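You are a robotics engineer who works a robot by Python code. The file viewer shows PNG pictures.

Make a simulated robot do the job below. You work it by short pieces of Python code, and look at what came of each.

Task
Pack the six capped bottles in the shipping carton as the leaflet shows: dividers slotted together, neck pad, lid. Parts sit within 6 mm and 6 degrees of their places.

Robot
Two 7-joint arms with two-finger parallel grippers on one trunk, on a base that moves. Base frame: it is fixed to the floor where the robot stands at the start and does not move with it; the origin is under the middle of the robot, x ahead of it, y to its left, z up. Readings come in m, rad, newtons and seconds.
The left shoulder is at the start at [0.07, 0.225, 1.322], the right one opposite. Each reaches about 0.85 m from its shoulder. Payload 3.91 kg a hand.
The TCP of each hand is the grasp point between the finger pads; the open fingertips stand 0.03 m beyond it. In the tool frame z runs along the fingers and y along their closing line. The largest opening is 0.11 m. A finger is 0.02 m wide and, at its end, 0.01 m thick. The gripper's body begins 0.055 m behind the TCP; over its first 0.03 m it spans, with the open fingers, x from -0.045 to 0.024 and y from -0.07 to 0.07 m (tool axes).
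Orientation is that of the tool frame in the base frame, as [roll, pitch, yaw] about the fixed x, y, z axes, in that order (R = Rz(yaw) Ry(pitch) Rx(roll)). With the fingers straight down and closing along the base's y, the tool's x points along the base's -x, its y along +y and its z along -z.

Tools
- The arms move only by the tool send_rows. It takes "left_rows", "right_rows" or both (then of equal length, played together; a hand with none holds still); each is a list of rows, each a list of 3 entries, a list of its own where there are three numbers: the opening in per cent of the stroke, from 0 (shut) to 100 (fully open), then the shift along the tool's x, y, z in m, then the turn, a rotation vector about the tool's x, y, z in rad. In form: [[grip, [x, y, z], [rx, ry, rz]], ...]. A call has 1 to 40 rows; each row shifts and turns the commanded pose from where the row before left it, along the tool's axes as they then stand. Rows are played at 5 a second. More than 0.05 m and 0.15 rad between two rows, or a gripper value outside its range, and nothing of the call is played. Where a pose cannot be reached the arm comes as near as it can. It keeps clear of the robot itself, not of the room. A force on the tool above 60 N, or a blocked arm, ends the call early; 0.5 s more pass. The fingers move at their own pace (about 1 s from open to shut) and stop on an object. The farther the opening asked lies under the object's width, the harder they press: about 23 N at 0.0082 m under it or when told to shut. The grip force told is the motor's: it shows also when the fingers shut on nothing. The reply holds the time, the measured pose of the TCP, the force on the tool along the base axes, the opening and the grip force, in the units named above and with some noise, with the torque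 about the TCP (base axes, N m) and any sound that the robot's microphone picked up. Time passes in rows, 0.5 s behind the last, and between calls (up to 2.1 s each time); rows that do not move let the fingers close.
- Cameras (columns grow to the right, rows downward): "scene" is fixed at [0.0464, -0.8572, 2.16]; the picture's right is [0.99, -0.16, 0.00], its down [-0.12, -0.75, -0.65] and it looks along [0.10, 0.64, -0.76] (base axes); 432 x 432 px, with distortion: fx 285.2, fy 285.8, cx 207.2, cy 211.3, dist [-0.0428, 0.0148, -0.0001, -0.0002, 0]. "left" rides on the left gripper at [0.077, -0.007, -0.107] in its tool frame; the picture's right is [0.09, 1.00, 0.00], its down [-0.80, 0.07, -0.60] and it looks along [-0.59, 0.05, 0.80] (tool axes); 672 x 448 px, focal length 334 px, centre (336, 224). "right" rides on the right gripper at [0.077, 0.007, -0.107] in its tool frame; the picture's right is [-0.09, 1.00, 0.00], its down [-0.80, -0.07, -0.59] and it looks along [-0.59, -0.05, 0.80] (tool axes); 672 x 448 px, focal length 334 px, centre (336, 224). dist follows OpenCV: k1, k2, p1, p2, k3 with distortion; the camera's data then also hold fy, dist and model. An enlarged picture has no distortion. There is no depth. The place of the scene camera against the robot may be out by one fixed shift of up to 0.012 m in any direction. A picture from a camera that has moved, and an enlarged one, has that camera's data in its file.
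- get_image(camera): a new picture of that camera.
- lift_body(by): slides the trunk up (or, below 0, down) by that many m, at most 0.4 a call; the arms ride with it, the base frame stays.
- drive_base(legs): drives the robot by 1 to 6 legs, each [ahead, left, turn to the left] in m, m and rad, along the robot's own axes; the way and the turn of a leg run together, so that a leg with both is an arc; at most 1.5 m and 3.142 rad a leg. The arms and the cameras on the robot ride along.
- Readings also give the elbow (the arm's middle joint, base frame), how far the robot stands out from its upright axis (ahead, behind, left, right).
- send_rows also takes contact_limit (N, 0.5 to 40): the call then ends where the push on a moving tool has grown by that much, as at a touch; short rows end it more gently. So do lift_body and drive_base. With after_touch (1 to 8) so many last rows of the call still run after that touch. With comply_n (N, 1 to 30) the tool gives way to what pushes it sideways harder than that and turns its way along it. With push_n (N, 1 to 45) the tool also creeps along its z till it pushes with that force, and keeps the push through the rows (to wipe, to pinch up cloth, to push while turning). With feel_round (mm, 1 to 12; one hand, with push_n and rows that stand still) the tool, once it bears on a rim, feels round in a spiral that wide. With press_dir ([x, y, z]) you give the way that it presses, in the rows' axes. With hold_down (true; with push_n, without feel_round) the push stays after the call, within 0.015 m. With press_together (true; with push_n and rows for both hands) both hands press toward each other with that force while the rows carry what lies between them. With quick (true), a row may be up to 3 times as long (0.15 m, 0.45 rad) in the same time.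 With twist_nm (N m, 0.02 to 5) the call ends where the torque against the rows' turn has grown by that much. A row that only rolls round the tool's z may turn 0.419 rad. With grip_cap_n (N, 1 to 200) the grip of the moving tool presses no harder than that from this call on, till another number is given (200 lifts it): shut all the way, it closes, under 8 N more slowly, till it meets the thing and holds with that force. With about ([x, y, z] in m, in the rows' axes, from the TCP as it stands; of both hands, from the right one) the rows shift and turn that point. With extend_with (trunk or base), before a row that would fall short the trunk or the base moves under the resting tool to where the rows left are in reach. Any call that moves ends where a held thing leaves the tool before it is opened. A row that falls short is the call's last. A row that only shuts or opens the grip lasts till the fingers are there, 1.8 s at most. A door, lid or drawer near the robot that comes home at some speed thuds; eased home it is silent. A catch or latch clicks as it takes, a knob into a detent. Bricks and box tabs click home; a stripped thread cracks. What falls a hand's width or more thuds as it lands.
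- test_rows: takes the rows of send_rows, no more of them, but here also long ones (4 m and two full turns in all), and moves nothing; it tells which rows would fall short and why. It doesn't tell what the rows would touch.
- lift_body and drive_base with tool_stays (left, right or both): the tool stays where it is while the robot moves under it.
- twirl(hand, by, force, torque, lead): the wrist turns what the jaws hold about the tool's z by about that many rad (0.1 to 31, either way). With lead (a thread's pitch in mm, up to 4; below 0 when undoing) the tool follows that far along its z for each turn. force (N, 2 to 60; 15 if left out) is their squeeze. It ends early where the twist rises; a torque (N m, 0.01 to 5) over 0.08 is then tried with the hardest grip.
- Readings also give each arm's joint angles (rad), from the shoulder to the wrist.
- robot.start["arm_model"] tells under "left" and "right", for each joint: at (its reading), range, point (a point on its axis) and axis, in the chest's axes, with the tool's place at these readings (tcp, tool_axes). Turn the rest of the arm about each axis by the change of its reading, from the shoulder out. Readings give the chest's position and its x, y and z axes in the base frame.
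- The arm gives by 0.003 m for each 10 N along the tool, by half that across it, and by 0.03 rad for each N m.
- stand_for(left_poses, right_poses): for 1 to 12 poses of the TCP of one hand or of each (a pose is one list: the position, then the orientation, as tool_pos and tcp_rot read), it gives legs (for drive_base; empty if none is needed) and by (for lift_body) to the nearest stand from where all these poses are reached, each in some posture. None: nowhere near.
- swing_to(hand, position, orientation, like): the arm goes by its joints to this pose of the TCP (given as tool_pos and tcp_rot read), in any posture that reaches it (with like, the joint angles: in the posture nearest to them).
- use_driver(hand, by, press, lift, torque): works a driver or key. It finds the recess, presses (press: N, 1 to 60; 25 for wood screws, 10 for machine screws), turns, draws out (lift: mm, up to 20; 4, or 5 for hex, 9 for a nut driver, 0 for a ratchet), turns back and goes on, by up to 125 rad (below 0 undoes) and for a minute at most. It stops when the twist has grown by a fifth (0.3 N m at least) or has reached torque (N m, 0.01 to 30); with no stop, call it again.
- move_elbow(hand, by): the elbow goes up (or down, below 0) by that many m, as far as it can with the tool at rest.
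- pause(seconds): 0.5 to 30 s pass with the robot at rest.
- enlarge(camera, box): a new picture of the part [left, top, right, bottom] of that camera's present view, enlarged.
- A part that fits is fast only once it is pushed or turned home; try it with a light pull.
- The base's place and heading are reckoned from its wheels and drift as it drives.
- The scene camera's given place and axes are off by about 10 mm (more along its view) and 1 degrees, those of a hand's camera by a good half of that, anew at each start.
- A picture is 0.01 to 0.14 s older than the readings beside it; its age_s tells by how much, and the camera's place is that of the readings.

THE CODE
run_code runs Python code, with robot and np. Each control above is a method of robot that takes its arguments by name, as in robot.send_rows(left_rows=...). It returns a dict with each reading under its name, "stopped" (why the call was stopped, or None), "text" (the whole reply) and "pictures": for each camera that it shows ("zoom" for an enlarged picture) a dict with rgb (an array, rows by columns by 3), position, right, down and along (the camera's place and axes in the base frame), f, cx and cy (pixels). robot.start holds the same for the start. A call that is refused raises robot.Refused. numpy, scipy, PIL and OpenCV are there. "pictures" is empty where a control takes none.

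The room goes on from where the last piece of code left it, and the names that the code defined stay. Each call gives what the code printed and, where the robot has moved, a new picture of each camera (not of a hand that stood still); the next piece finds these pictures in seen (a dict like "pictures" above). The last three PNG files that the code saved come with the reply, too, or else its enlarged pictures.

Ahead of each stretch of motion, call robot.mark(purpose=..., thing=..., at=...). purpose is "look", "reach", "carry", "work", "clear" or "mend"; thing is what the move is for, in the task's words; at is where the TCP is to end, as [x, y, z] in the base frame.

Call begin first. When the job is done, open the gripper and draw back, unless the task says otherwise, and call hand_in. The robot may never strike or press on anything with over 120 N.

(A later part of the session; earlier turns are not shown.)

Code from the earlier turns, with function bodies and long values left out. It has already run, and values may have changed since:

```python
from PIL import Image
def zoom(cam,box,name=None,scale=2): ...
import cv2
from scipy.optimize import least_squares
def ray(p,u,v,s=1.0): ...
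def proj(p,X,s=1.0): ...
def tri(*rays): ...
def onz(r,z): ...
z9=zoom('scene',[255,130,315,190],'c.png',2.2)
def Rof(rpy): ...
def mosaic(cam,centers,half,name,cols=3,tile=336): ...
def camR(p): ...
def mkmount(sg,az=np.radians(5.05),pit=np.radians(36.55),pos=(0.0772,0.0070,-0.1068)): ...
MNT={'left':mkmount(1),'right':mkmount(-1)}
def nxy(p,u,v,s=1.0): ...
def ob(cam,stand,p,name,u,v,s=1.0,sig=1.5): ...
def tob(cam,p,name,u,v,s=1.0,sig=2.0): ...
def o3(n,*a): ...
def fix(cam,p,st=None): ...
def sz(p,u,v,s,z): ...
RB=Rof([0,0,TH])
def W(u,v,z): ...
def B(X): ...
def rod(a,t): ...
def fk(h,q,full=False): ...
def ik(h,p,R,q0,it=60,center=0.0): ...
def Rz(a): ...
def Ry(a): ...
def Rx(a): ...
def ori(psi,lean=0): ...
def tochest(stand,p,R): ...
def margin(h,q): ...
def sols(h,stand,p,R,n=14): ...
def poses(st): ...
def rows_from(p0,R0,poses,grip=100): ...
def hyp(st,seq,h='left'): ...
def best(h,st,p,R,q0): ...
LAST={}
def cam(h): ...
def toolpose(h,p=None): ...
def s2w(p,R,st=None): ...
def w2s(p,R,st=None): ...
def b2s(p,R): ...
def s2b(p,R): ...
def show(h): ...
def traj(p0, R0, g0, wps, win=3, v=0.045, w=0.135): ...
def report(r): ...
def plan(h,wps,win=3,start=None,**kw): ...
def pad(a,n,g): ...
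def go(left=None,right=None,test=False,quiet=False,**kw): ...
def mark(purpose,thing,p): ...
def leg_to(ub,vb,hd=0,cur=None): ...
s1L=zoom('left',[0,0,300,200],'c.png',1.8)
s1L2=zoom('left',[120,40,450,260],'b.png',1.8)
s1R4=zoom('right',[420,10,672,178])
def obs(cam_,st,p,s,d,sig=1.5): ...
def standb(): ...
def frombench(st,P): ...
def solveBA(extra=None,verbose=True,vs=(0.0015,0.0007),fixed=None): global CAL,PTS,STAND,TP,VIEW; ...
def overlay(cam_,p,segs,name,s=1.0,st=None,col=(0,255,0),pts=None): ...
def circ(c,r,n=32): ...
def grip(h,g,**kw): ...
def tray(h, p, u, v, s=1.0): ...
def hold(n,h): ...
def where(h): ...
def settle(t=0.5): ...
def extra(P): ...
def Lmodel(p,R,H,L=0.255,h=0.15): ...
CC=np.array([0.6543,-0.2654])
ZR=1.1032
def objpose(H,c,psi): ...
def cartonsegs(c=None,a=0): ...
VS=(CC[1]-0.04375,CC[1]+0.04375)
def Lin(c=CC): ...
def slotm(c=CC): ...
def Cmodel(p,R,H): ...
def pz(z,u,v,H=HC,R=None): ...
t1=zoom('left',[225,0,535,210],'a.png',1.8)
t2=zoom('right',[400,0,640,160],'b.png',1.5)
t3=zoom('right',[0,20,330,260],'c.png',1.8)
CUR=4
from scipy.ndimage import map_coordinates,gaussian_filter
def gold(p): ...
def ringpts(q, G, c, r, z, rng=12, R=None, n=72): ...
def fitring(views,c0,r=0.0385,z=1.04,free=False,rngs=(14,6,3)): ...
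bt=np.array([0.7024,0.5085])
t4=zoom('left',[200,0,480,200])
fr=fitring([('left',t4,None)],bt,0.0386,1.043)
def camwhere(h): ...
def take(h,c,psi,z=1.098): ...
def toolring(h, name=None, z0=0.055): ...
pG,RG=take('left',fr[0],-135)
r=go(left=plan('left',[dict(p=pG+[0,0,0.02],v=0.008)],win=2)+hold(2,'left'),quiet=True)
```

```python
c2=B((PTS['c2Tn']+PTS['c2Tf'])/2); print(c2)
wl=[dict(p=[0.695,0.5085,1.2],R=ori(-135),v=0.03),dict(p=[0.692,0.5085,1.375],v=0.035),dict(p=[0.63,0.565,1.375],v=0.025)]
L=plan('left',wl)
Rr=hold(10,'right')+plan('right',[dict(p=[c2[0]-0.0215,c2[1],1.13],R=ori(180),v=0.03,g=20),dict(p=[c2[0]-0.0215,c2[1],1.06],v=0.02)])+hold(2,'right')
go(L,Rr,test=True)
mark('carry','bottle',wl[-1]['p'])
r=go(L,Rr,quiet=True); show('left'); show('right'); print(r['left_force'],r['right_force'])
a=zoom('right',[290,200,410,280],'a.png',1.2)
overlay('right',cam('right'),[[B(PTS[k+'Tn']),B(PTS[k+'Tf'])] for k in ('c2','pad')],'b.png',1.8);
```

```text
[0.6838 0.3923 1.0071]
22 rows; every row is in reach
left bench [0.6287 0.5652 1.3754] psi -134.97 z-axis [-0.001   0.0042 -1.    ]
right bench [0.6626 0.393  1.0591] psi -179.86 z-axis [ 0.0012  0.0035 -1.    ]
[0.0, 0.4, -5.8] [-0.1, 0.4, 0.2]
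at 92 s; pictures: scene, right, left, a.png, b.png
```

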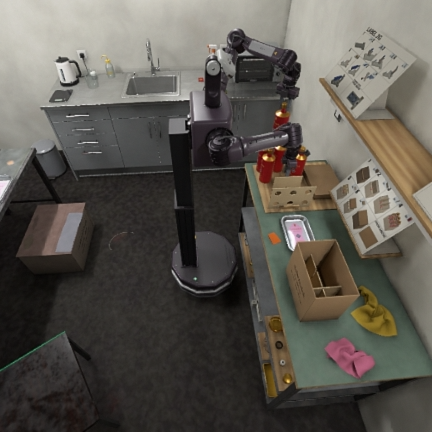

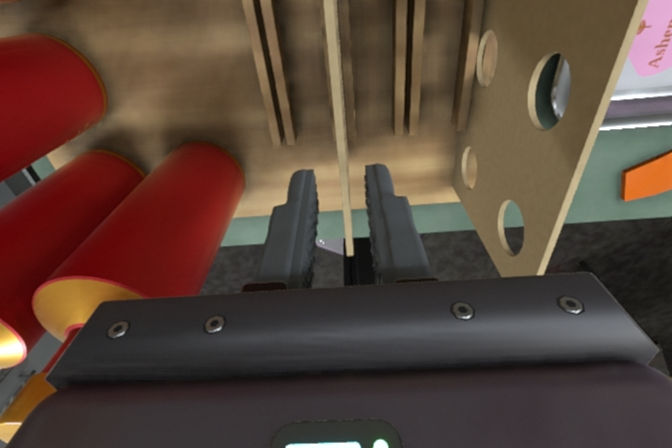

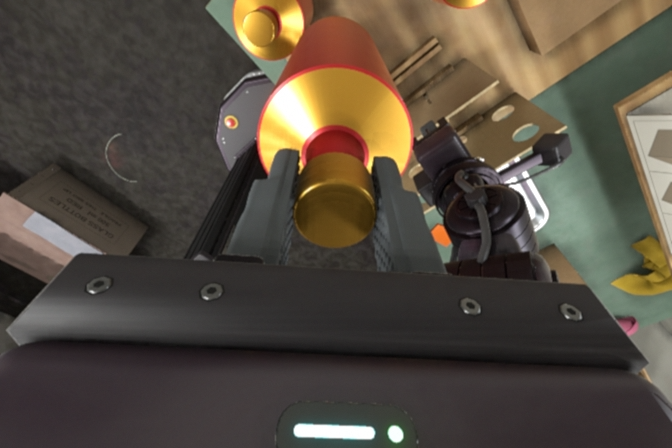

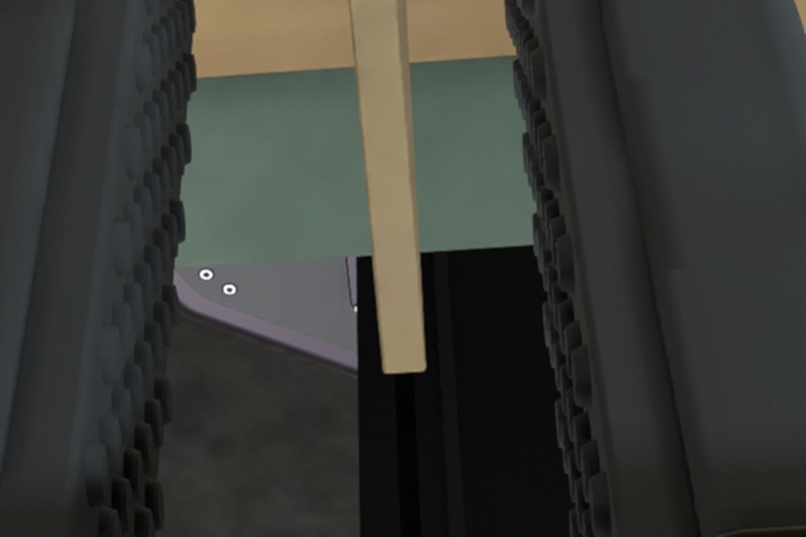

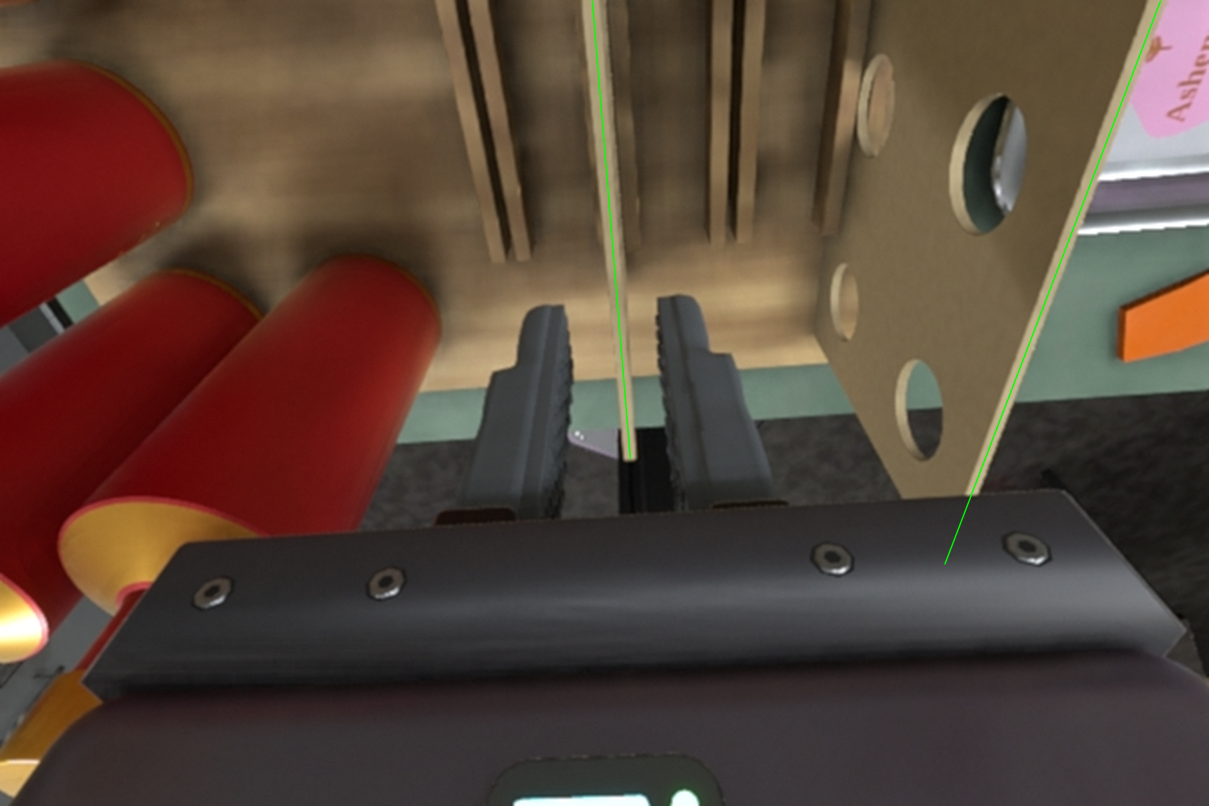

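```python
e=onz(tray('right',a,404,373,1.2),0.052); print('near end',e)
p0,_=where('right')
tgt=[c2[0]-0.0215,c2[1],1.0135]
mark('reach','cross divider',tgt)
r=go(right=plan('right',[dict(p=tgt,R=ori(180),v=0.012)],win=2),quiet=True)
r=grip('right',0); pG,RG=show('right')
HC=dict(c=RG.T@(c2-pG),R=RG.T); print(HC, e[0]+0.0836-(pG[0]-p0[0]))
wr=[dict(p=[pG[0],c2[1],1.05],v=0.015),dict(p=[pG[0],c2[1],1.16],v=0.035),dict(p=[0.635,0.375,1.29],R=ori(162),v=0.035)]
mark('carry','cross divider',wr[-1]['p'])
r=go(right=plan('right',wr),quiet=True); show('right'); print(r['right_opening'],standb())
if not r.get('stopped'):
    mark('carry','cross divider',[0.635,-0.215,1.29])
    r=robot.drive_base(legs=[leg_to(0.165,standb()[1]-0.59)]); report(r); settle(); show('left'); show('right')
    k1=zoom('right',[60,0,560,290],'a.png',1.8)
    k2=zoom('left',[400,60,672,260],'b.png',1.8)
```

```text
near end [-0.0632  0.001   0.052 ]
right open 0.0031 F 22.9 [-0.2, -0.1, -0.5] [0.03, 0.01, 0.02]
right bench [0.6616 0.3923 1.0129] psi -179.99 z-axis [-0.0014 -0.0053 -1.    ]
{'c': array([ 0.0222, -0.0001,  0.0059]), 'R': array([[ 1.    ,  0.0001, -0.0014],
       [ 0.0001, -1.    ,  0.0053],
       [-0.0014, -0.0053, -1.    ]])} 0.021408821882340334
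right bench [0.6338 0.3748 1.2914] psi 161.82 z-axis [ 0.0001 -0.0036 -1.    ]
0.0029 (np.float64(0.1659578859573753), np.float64(0.3464422358400543), np.float64(0.24743118014130486), np.float64(1.4215))
  time_s 101.0
  left_tool_pos [0.6105, -0.1211, 1.3753]
  left_tcp_rot [-3.138, -0.004, 0.642]
  left_force [-0.7, 0.1, -5.0]
  left_torque [-0.03, 0.01, -0.03]
  left_opening 0.0313
  left_gripper_force 23.5
  left_joint angles [2.641, 0.574, -2.325, 1.775, -1.381, 0.805, 0.147]
  left_elbow [0.3738, 0.0797, 1.6415]
  right_tool_pos [0.5873, -0.3107, 1.2916]
  right_tcp_rot [-3.137, 0.004, -0.461]
  right_force [-0.6, -0.4, 0.2]
  right_torque [0.04, -0.01, -0.02]
  right_opening 0.0029
  right_gripper_force 23.1
  right_joint angles [2.236, 0.077, -1.976, 1.543, -1.241, 0.668, 0.194]
  right_elbow [0.3945, -0.5328, 1.6003]
  robot x, y, heading [0.1227, -0.2669, -0.14]
  chest position [0.1251, -0.2686, 1.4212]
  stops so far 1, the hardest at 67 N
left bench [ 0.6301 -0.0241  1.3747] psi -135.21 z-axis [-0.0002  0.0042 -1.    ]
right bench [ 0.6356 -0.2151  1.2904] psi 161.71 z-axis [-0.0012  0.0007 -1.    ]
at 102 s; pictures: scene, right, left, a.png, b.png
```

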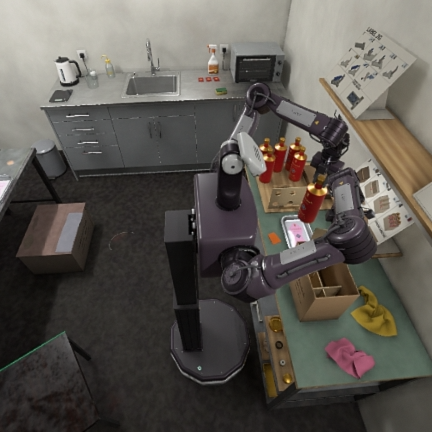

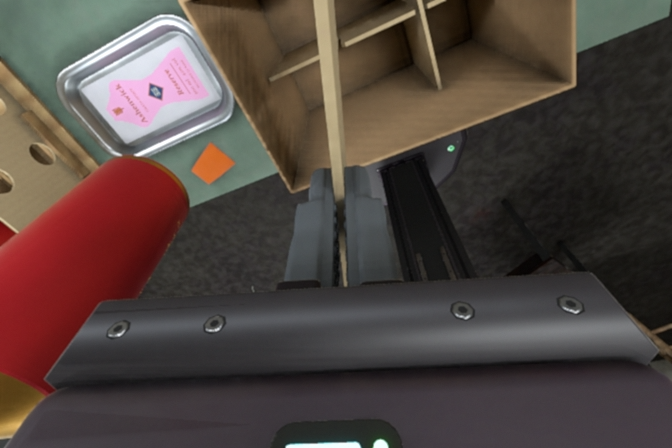

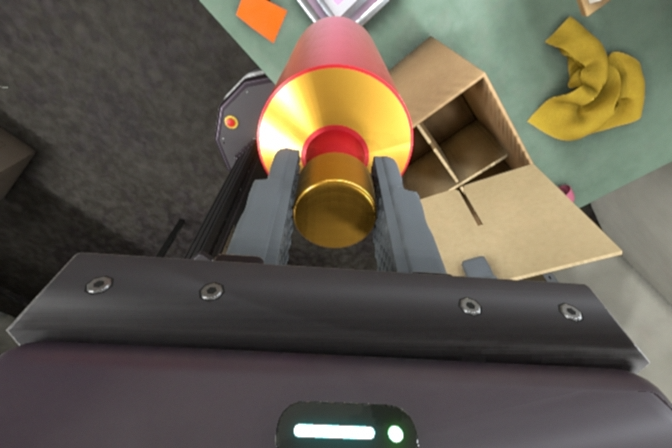

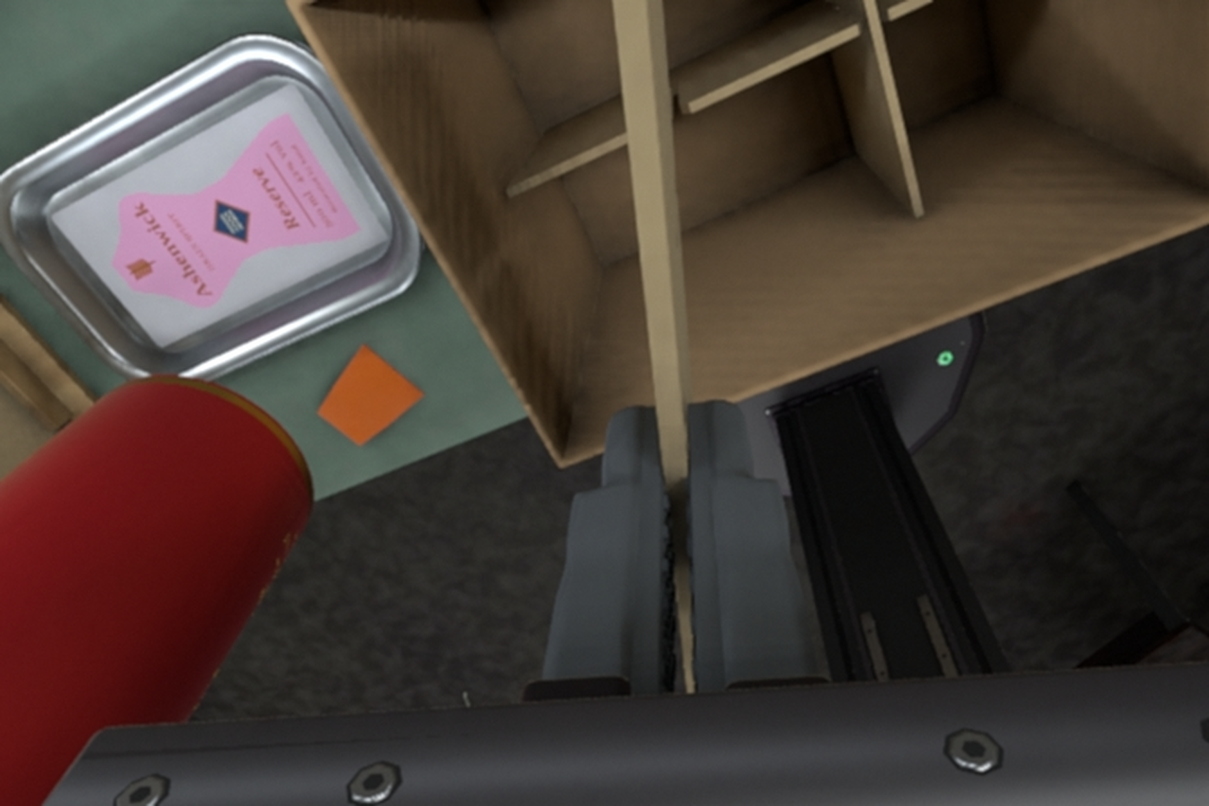

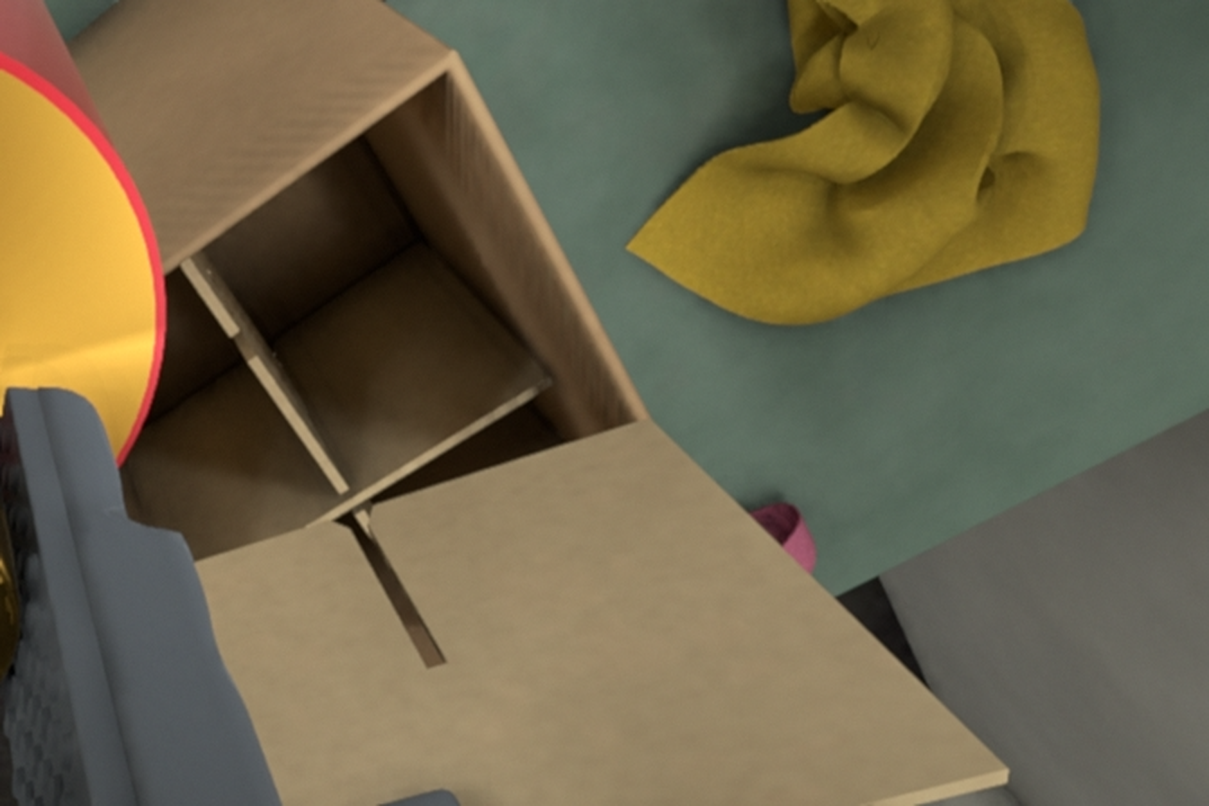

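```python
def newstand():
    global STAND,CUR
    STAND=np.vstack([STAND,STAND[CUR]]); CUR=len(STAND)-1
def locate(cs):
    # cs: (cam, picture, scale, bench point, u, v)
    def f(s):
        STAND[CUR]=s; return np.concatenate([(proj(fix(c,p),RB@np.array(X),sc)[0]-[u,v])/(p['f']*sc)*np.linalg.norm(RB@np.array(X)-p['position'])*1000 for c,p,sc,X,u,v in cs])
    s=least_squares(f,STAND[CUR].copy(),x_scale=0.001,loss='soft_l1'); STAND[CUR]=s.x; print('stand',CUR,s.x,'res mm',np.round(s.fun,1))
KP={n:B(PTS[n]) for n in PTS}
def bandpts(q,G,A,Bp,wd,rg,n=24,thr=5):
    A=np.array(A,float);Bp=np.array(Bp,float); t=(Bp-A)/np.linalg.norm(Bp-A); nrm=np.array([-t[1],t[0],0]); out=[]
    off=np.arange(-rg-0.004,rg+0.004+1e-9,0.0001); k=int(round(wd/0.0001)); m=8
    for f in np.linspace(0.04,0.96,n):
        P=A+(Bp-A)*f; g=0;ok=True
        for dt in (-0.002,0,0.002):
            X=(P+t*dt+off[:,None]*nrm)@RB.T
            if ((X-q['position'])@q['along']).min()<0.03: ok=False;break
            uv=proj(q,X)
            if uv.min()<1 or uv[:,0].max()>G.shape[1]-2 or uv[:,1].max()>G.shape[0]-2: ok=False;break
            g=g+map_coordinates(G,uv[:,::-1].T,order=1)/3
        if not ok: continue
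        c=np.r_[0,np.cumsum(g)]; i=np.arange(m,len(g)-k-m)
        mean=lambda a,b:(c[b]-c[a])/(b-a)
        up=mean(i,i+m)-mean(i-m,i); dn=mean(i+k-m,i+k)-mean(i+k,i+k+m)
        sc=np.where((up>1.5)&(dn>1.5),np.sqrt(np.abs(up*dn)),0); j=np.argmax(sc)
        if sc[j]>thr and 0<j<len(i)-1: out.append((P,nrm,off[0]+(i[j]+k/2-0.5)*0.0001,sc[j]))
    return out
def rimlines():
    du,dv=0.08735,0.1313; c=[np.r_[CC+[sx*du,sy*dv],ZR] for sx,sy in ((1,1),(1,-1),(-1,-1),(-1,1))]
    return [(c[i],c[(i+1)%4]) for i in range(4)]
def lum(p): return p['rgb'].astype(float)[...,0]*0.7+p['rgb'].astype(float)[...,1]*0.3
def refine(views,rgs=(0.003,0.0015,0.001)):
    for rg in rgs:
        D=[];cnt=[]
        for c,p in views:
            for A,Bp in rimlines():
                d=bandpts(fix(c,p),lum(p),A,Bp,0.0037,rg); D+=d; cnt.append(len(d))
        J=np.array([[n[0],n[1],-(P[1]-CC[1])*n[0]+(P[0]-CC[0])*n[1]] for P,n,o,s in D]); y=np.array([d[2] for d in D])
        s=least_squares(lambda x:np.r_[(J@x-y)*1000,x*[100,100,20]],np.zeros(3),loss='cauchy',f_scale=0.4,x_scale=0.001); x=s.x
        # the carton is seen displaced by x: take it out of the stand
        Q=Rof([0,0,-x[2]]); c=RB@np.r_[CC,0]; t=np.r_[STAND[CUR][:2],0]
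        t=Q@(t-c-RB@np.r_[x[:2],0])+c; STAND[CUR]=[t[0],t[1],STAND[CUR][2]-x[2]]
        print('rim shift',x*1000,cnt,'med',np.round(np.median(np.abs(s.fun[:-3])),2))
def dividers(views,n=2):
    out={}
    for nm,A,Bp in [('L',[CC[0],CC[1]-0.125,1.003],[CC[0],CC[1]+0.125,1.003])]+[('c%d'%i,[CC[0]-0.082,VS[i],1.003],[CC[0]+0.082,VS[i],1.003]) for i in range(n)]:
        for c,p in views:
            D=bandpts(fix(c,p),lum(p),A,Bp,0.0036,0.003,n=40,thr=8)
            if len(D)<5: continue
            ax=1 if nm=='L' else 0; t=np.array([d[0][ax]-CC[ax] for d in D]); y=np.array([d[2]*d[1][1-ax] for d in D])
            s=least_squares(lambda x:np.r_[(x[0]+x[1]*t-y)*1000,x[1]*20],[np.median(y),0],loss='cauchy',f_scale=0.2,x_scale=0.001)
            print(' ',nm,c,'offset mm %.2f slope %.4f n %d med %.2f range %.3f..%.3f'%(s.x[0]*1000,s.x[1],len(D),np.median(np.abs(s.fun)),t.min(),t.max())); out[nm,c]=s.x
    return out
newstand()
locate([('right',k1,1.8,KP['cT_nl'],560,467),('right',k1,1.8,KP['or1'],424,395),('right',k1,1.8,KP['or2'],364,345),('right',k1,1.8,KP['dia'],231,221),('left',k2,1.8,KP['cT_fl'],456,51)])
k3=zoom('right',[170,0,590,280]); k4=zoom('left',[400,40,610,180])
refine([('right',k3),('left',k4)]); dividers([('right',k3),('left',k4)],1)
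pR,RR=show('right')
overlay('right',k3,cartonsegs()+[Lin()]+slotm(),'a.png',1.8)
overlay('left',k2,cartonsegs()+[Lin()]+slotm()+Cmodel(pR,RR,HC),'b.png',1.8);
```

```text
stand 5 [0.0091 0.     0.0375] res mm [ 0.   0.2 -0.5  0.  -0.4  0.   0.8  0.5  1.5  0.1]
rim shift [-0.2696  1.0279  4.7793] [0, 8, 19, 24, 12, 0, 0, 12] med 0.12
rim shift [ 0.0038 -0.0111 -0.0597] [0, 8, 19, 24, 13, 0, 0, 12] med 0.11
rim shift [0.0075 0.0048 0.0568] [0, 8, 19, 24, 13, 0, 0, 12] med 0.1
  L right offset mm 0.65 slope 0.0060 n 22 med 0.02 range -0.038..0.115
  L left offset mm -0.53 slope 0.0069 n 19 med 0.03 range -0.021..0.086
  c0 right offset mm -2.79 slope 0.0019 n 21 med 0.03 range -0.075..0.002
  c0 left offset mm -1.28 slope 0.0009 n 14 med 0.01 range 0.025..0.075
right bench [ 0.6374 -0.2149  1.2904] psi 161.90 z-axis [-0.0012  0.0007 -1.    ]
at 102 s; pictures: a.png, b.png
```

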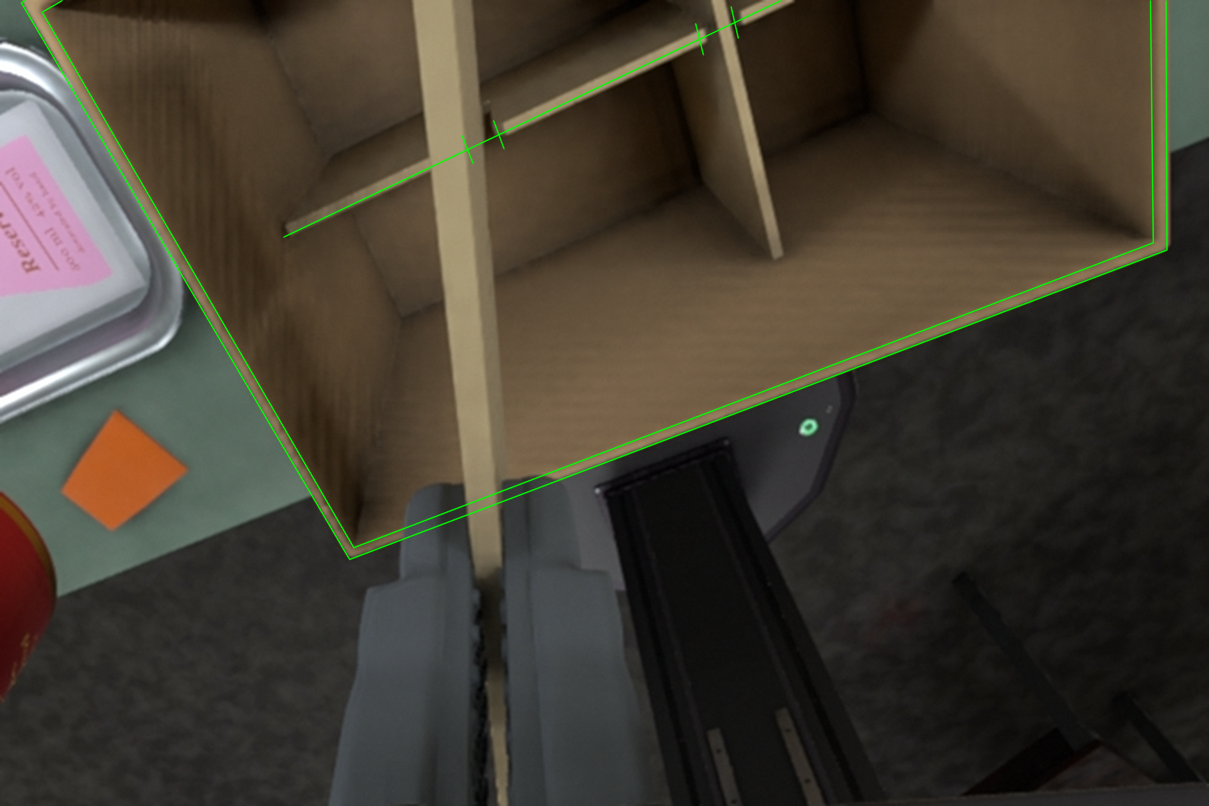

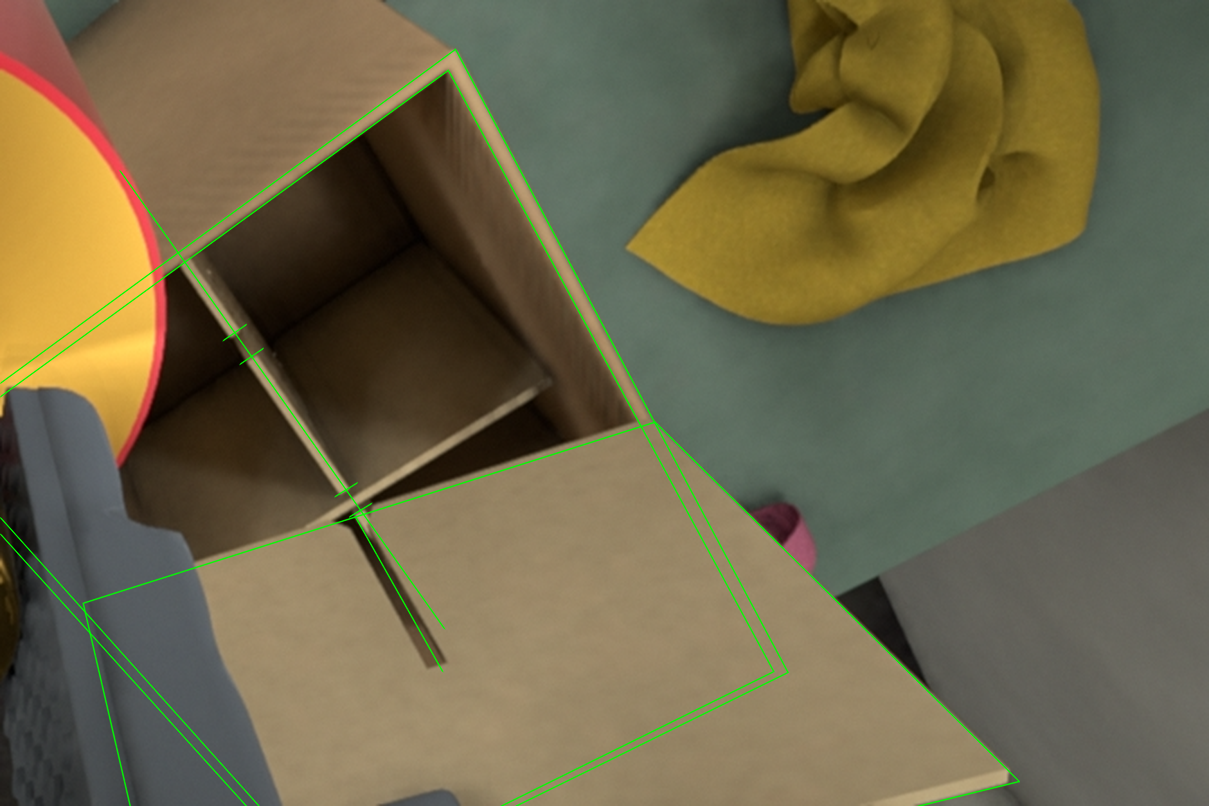

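```python
HC['c']=np.array([0.0213,0,0.006]); vs=VS[1]-0.0008; cu=CC[0]+0.0005
w0=objpose(HC,[CC[0],vs,ZR+0.15+0.015],162); w1=objpose(HC,[CC[0],vs,ZR+0.15-0.02],162); w2=objpose(HC,[cu,vs,1.003+0.15+0.02],179.8); w3=objpose(HC,[cu,vs,1.003+0.15+0.006],179.8)
mark('carry','cross divider',objpose(HC,[cu,vs,1.003],180)['p'])
r=go(right=plan('right',[dict(**w0,v=0.007),dict(**w1,v=0.012),dict(**w2,v=0.015,w=0.07),dict(**w3,v=0.008)])+hold(2,'right'),quiet=True); print(r['right_force'])
pR,RR=show('right'); print(Cmodel(pR,RR,HC))
m1=zoom('left',[400,90,520,170],'a.png',1.8)
m2=zoom('right',[240,0,450,140],'b.png',1.8)
```

```text
[0.6, 0.9, -0.6]
right bench [ 0.6336 -0.2221  1.1648] psi 179.67 z-axis [-0.0003  0.0022 -1.    ]
[array([[ 0.5713, -0.2217,  1.1587],
       [ 0.7385, -0.2227,  1.1589],
       [ 0.7386, -0.2216,  1.0089],
       [ 0.5714, -0.2206,  1.0087],
       [ 0.5713, -0.2217,  1.1587]]), [array([ 0.6549, -0.2217,  1.0838]), array([ 0.655 , -0.2211,  1.0088])]]
at 105 s; pictures: scene, right, a.png, b.png
```

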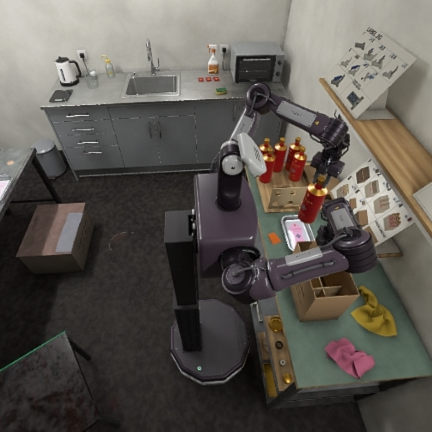

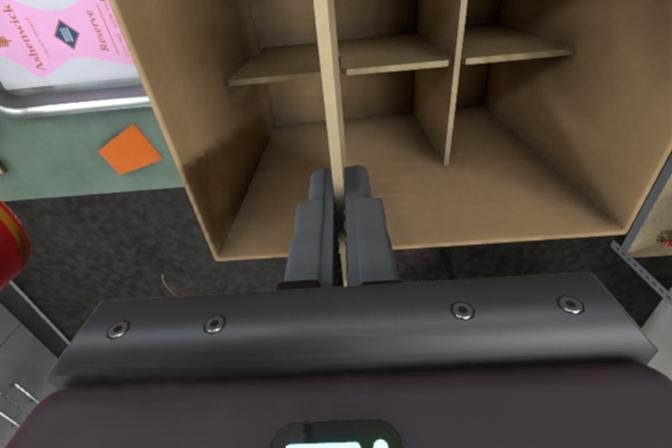

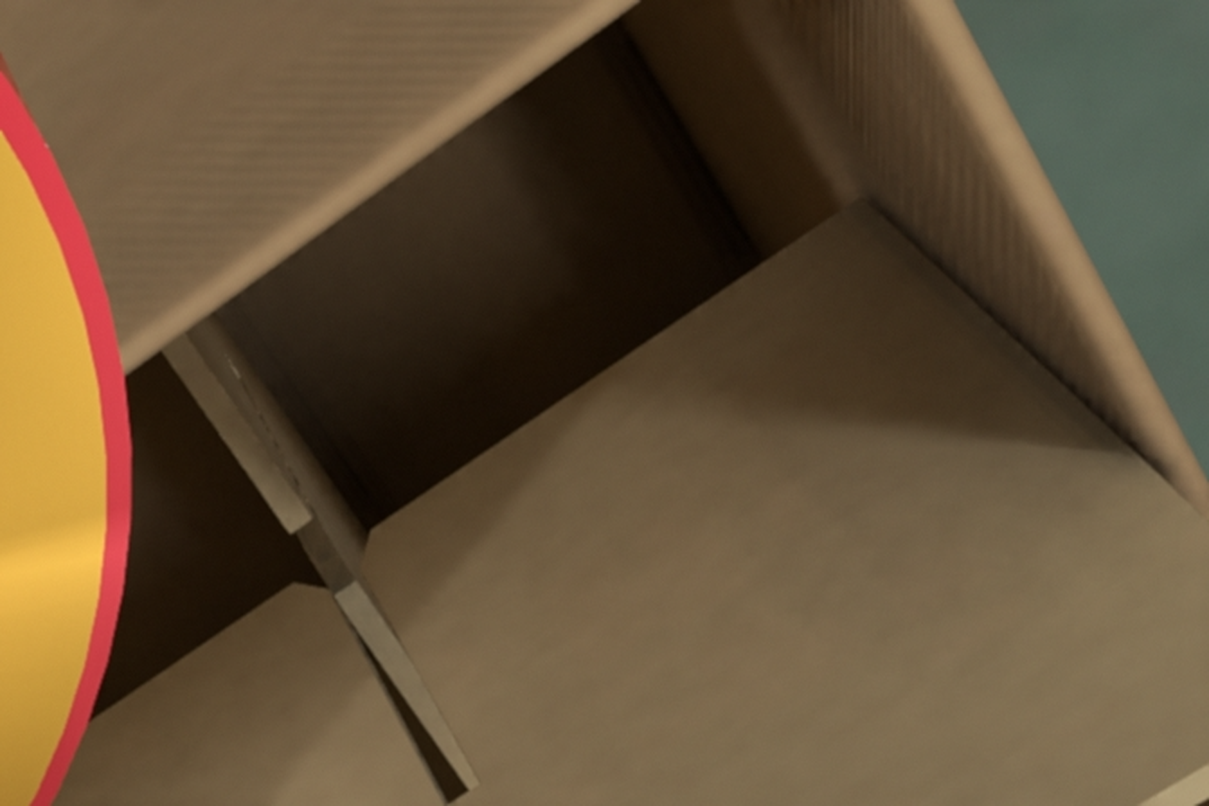

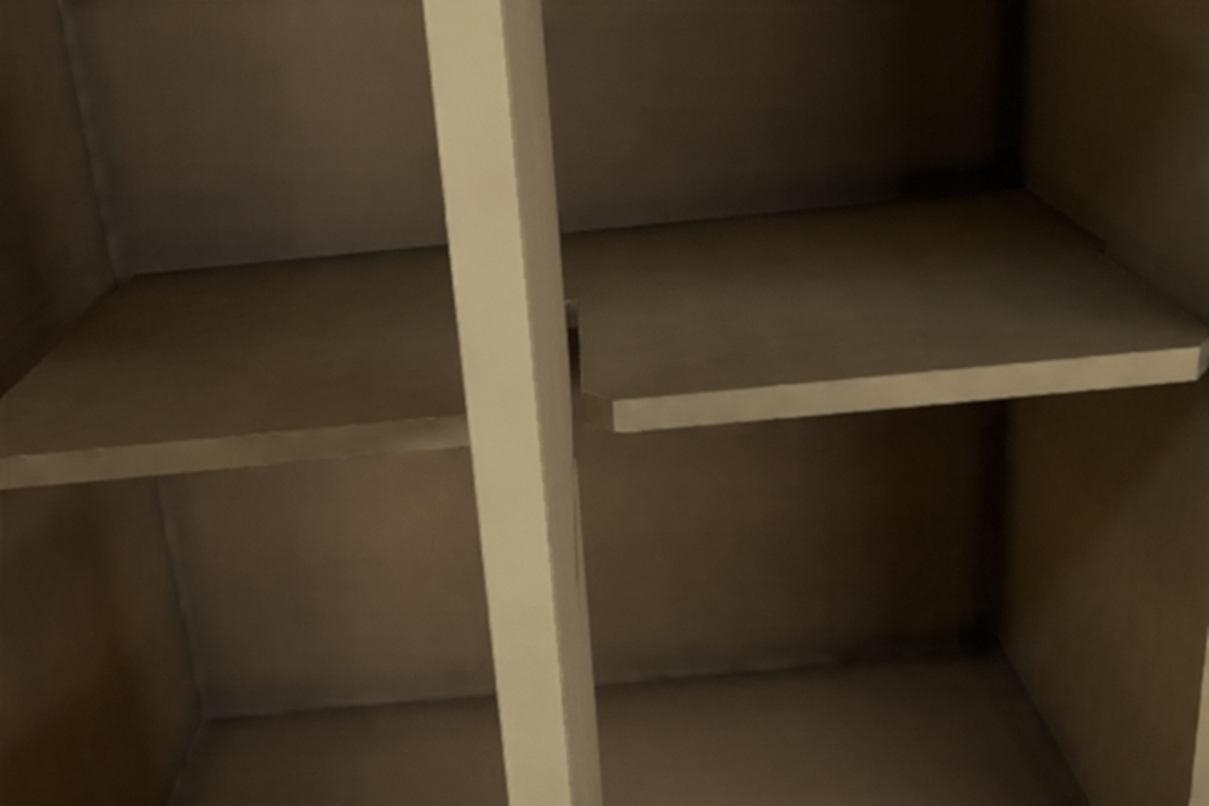

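```python
Rins=Rof([0,0.001,0])@ori(179.8)
rows=plan('right',[dict(**pz(1.153,cu,-0.2222,HC,Rins),v=0.003),dict(**pz(0.999,CC[0]+0.0002,-0.2219,HC,Rins),v=0.005)],win=1)
mark('work','cross divider',pz(1.003,cu,-0.222,HC,Rins)['p'])
r=go(right=rows,contact_limit=4,quiet=True); settle(); print(LAST['right_mean force'],LAST['right_torque'])
pR,RR=show('right'); print(Cmodel(pR,RR,HC)[0])
```

```text
STOPPED stopped in row 34 (right hand): the force on the tool changed by as much as was asked; the commanded pose now lies on the row's line, as far along as the tool got
  time_s 112.4
  left_tool_pos [0.6116, -0.115, 1.3759]
  left_tcp_rot [-3.138, -0.002, 0.642]
  left_force [-0.3, 0.1, -6.2]
  left_torque [-0.03, 0.02, -0.05]
  left_opening 0.0313
  left_gripper_force 22.6
  left_joint angles [2.635, 0.576, -2.323, 1.78, -1.375, 0.799, 0.154]
  left_elbow [0.3756, 0.0809, 1.6464]
  right_tool_pos [0.584, -0.3127, 1.0078]
  right_tcp_rot [-3.139, 0.002, -0.148]
  right_force [0.5, 0.9, 0.1]
  right_torque [0.01, 0.08, 0.03]
  right_opening 0.0029
  right_gripper_force 23.3
  right_joint angles [1.674, -0.028, -2.251, 1.41, -0.904, 0.201, -0.089]
  right_elbow [0.4548, -0.5164, 1.4431]
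  right joints allow a turn about the tool's z of [3.491, -3.142]
  robot x, y, heading [0.1196, -0.2626, -0.143]
  chest position [0.127, -0.2638, 1.4249]
  stops so far 1, the hardest at 67 N
  stopped in row 34 (right hand) the force on the tool changed by as much as was asked; the commanded pose now lies on the row's line, as far along as the tool got
[-0.05, 0.61, -0.38] [0.01, 0.05, 0.03]
right bench [ 0.6325 -0.2226  1.0086] psi 179.72 z-axis [-0.0008  0.002  -1.    ]
[[ 0.5702 -0.2223  1.0025]
 [ 0.7374 -0.2231  1.0026]
 [ 0.7375 -0.222   0.8526]
 [ 0.5703 -0.2212  0.8526]
 [ 0.5702 -0.2223  1.0025]]
at 113 s; pictures: scene, right
```

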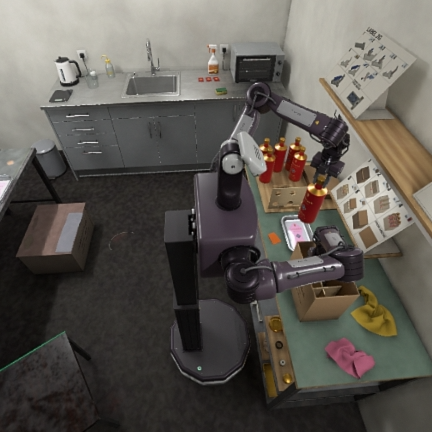

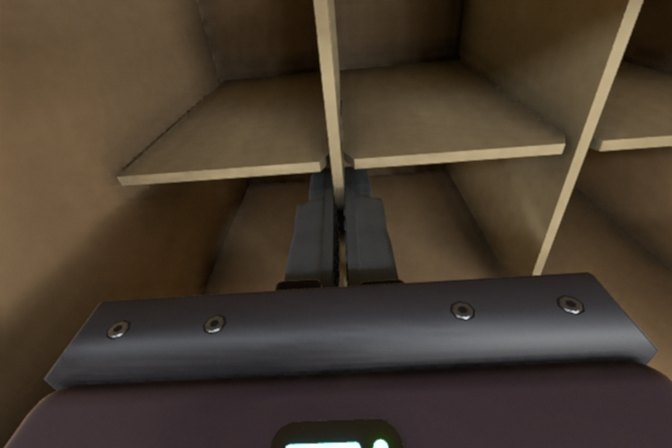

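```python
CU=(CC[0]-0.04375,CC[0]+0.04375); CV=(CC[1]-0.0875,CC[1],CC[1]+0.0875)
mark('clear','cross divider',[0.69,-0.46,1.28])
r=grip('right',18)
wr=[dict(p=[pR[0],pR[1],1.05],R=ori(180),v=0.015,g=20),dict(p=[pR[0],pR[1],1.21],v=0.04),dict(p=[0.69,-0.46,1.28],R=ori(135),g=55,v=0.04)]
Rr=plan('right',wr)
wl=[dict(p=[CU[1]-0.004,CV[1],1.372],R=ori(-135),v=0.03),dict(p=[CU[1]-0.004,CV[1],1.362],v=0.008)]
L=hold(10,'left')+plan('left',wl)+hold(3,'left'); print(len(L),len(Rr)); go(L,Rr,test=True)
mark('carry','bottle',[CU[1],CV[1],1.095])
r=go(L,Rr,quiet=True); pL,RL=show('left'); show('right')
k3=zoom('right',[200,20,560,260]); k4=zoom('left',[0,0,672,448])
refine([('right',k3),('left',k4)]); dv=dividers([('right',k3),('left',k4)],2)
xb=toolring('left','c.png')
def bottle(p,R,xb):
    return [circ(p+R@(xb+[0,0,0.186]),0.04),circ(p+R@xb,0.0386)]
def grid(): return [Lin()]+[[[CC[0]-0.0836,v,1.003],[CC[0]+0.0836,v,1.003]] for v in VS]
pL,RL=show('left')
overlay('right',k3,cartonsegs()+grid()+bottle(pL,RL,xb),'a.png',1.8)
overlay('left',k4,cartonsegs()+grid(),'b.png',1.8);
```

```text
right open 0.0199 F 0.1 [-0.5, -0.2, -0.4] [-0.01, -0.03, 0.03]
26 17
26 rows; every row is in reach
left bench [ 0.6941 -0.2653  1.3616] psi -135.05 z-axis [ 0.0004  0.0053 -1.    ]
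right bench [ 0.6886 -0.4602  1.2821] psi 135.08 z-axis [-0.0025  0.0026 -1.    ]
rim shift [-0.7268  1.1609  0.0936] [6, 24, 6, 0, 14, 5, 13, 5] med 0.17
rim shift [-0.0225 -0.005  -0.4036] [6, 24, 6, 0, 14, 0, 13, 5] med 0.16
rim shift [ 0.0002 -0.0069  0.0165] [6, 24, 6, 0, 14, 0, 13, 5] med 0.15
  L right offset mm 0.96 slope 0.0090 n 9 med 0.04 range -0.086..-0.027
  L left offset mm 1.23 slope 0.0046 n 6 med 0.04 range 0.050..0.080
  c0 right offset mm -2.24 slope 0.0021 n 40 med 0.03 range -0.075..0.075
  c1 right offset mm -2.39 slope -0.0028 n 19 med 0.06 range -0.075..0.068
left ring in tool [-0.0001 -0.0001  0.0558] 88 0.015025104565930675
left bench [ 0.6949 -0.2664  1.3616] psi -135.03 z-axis [ 0.0004  0.0053 -1.    ]
at 120 s; pictures: scene, right, left, c.png, a.png, b.png
```

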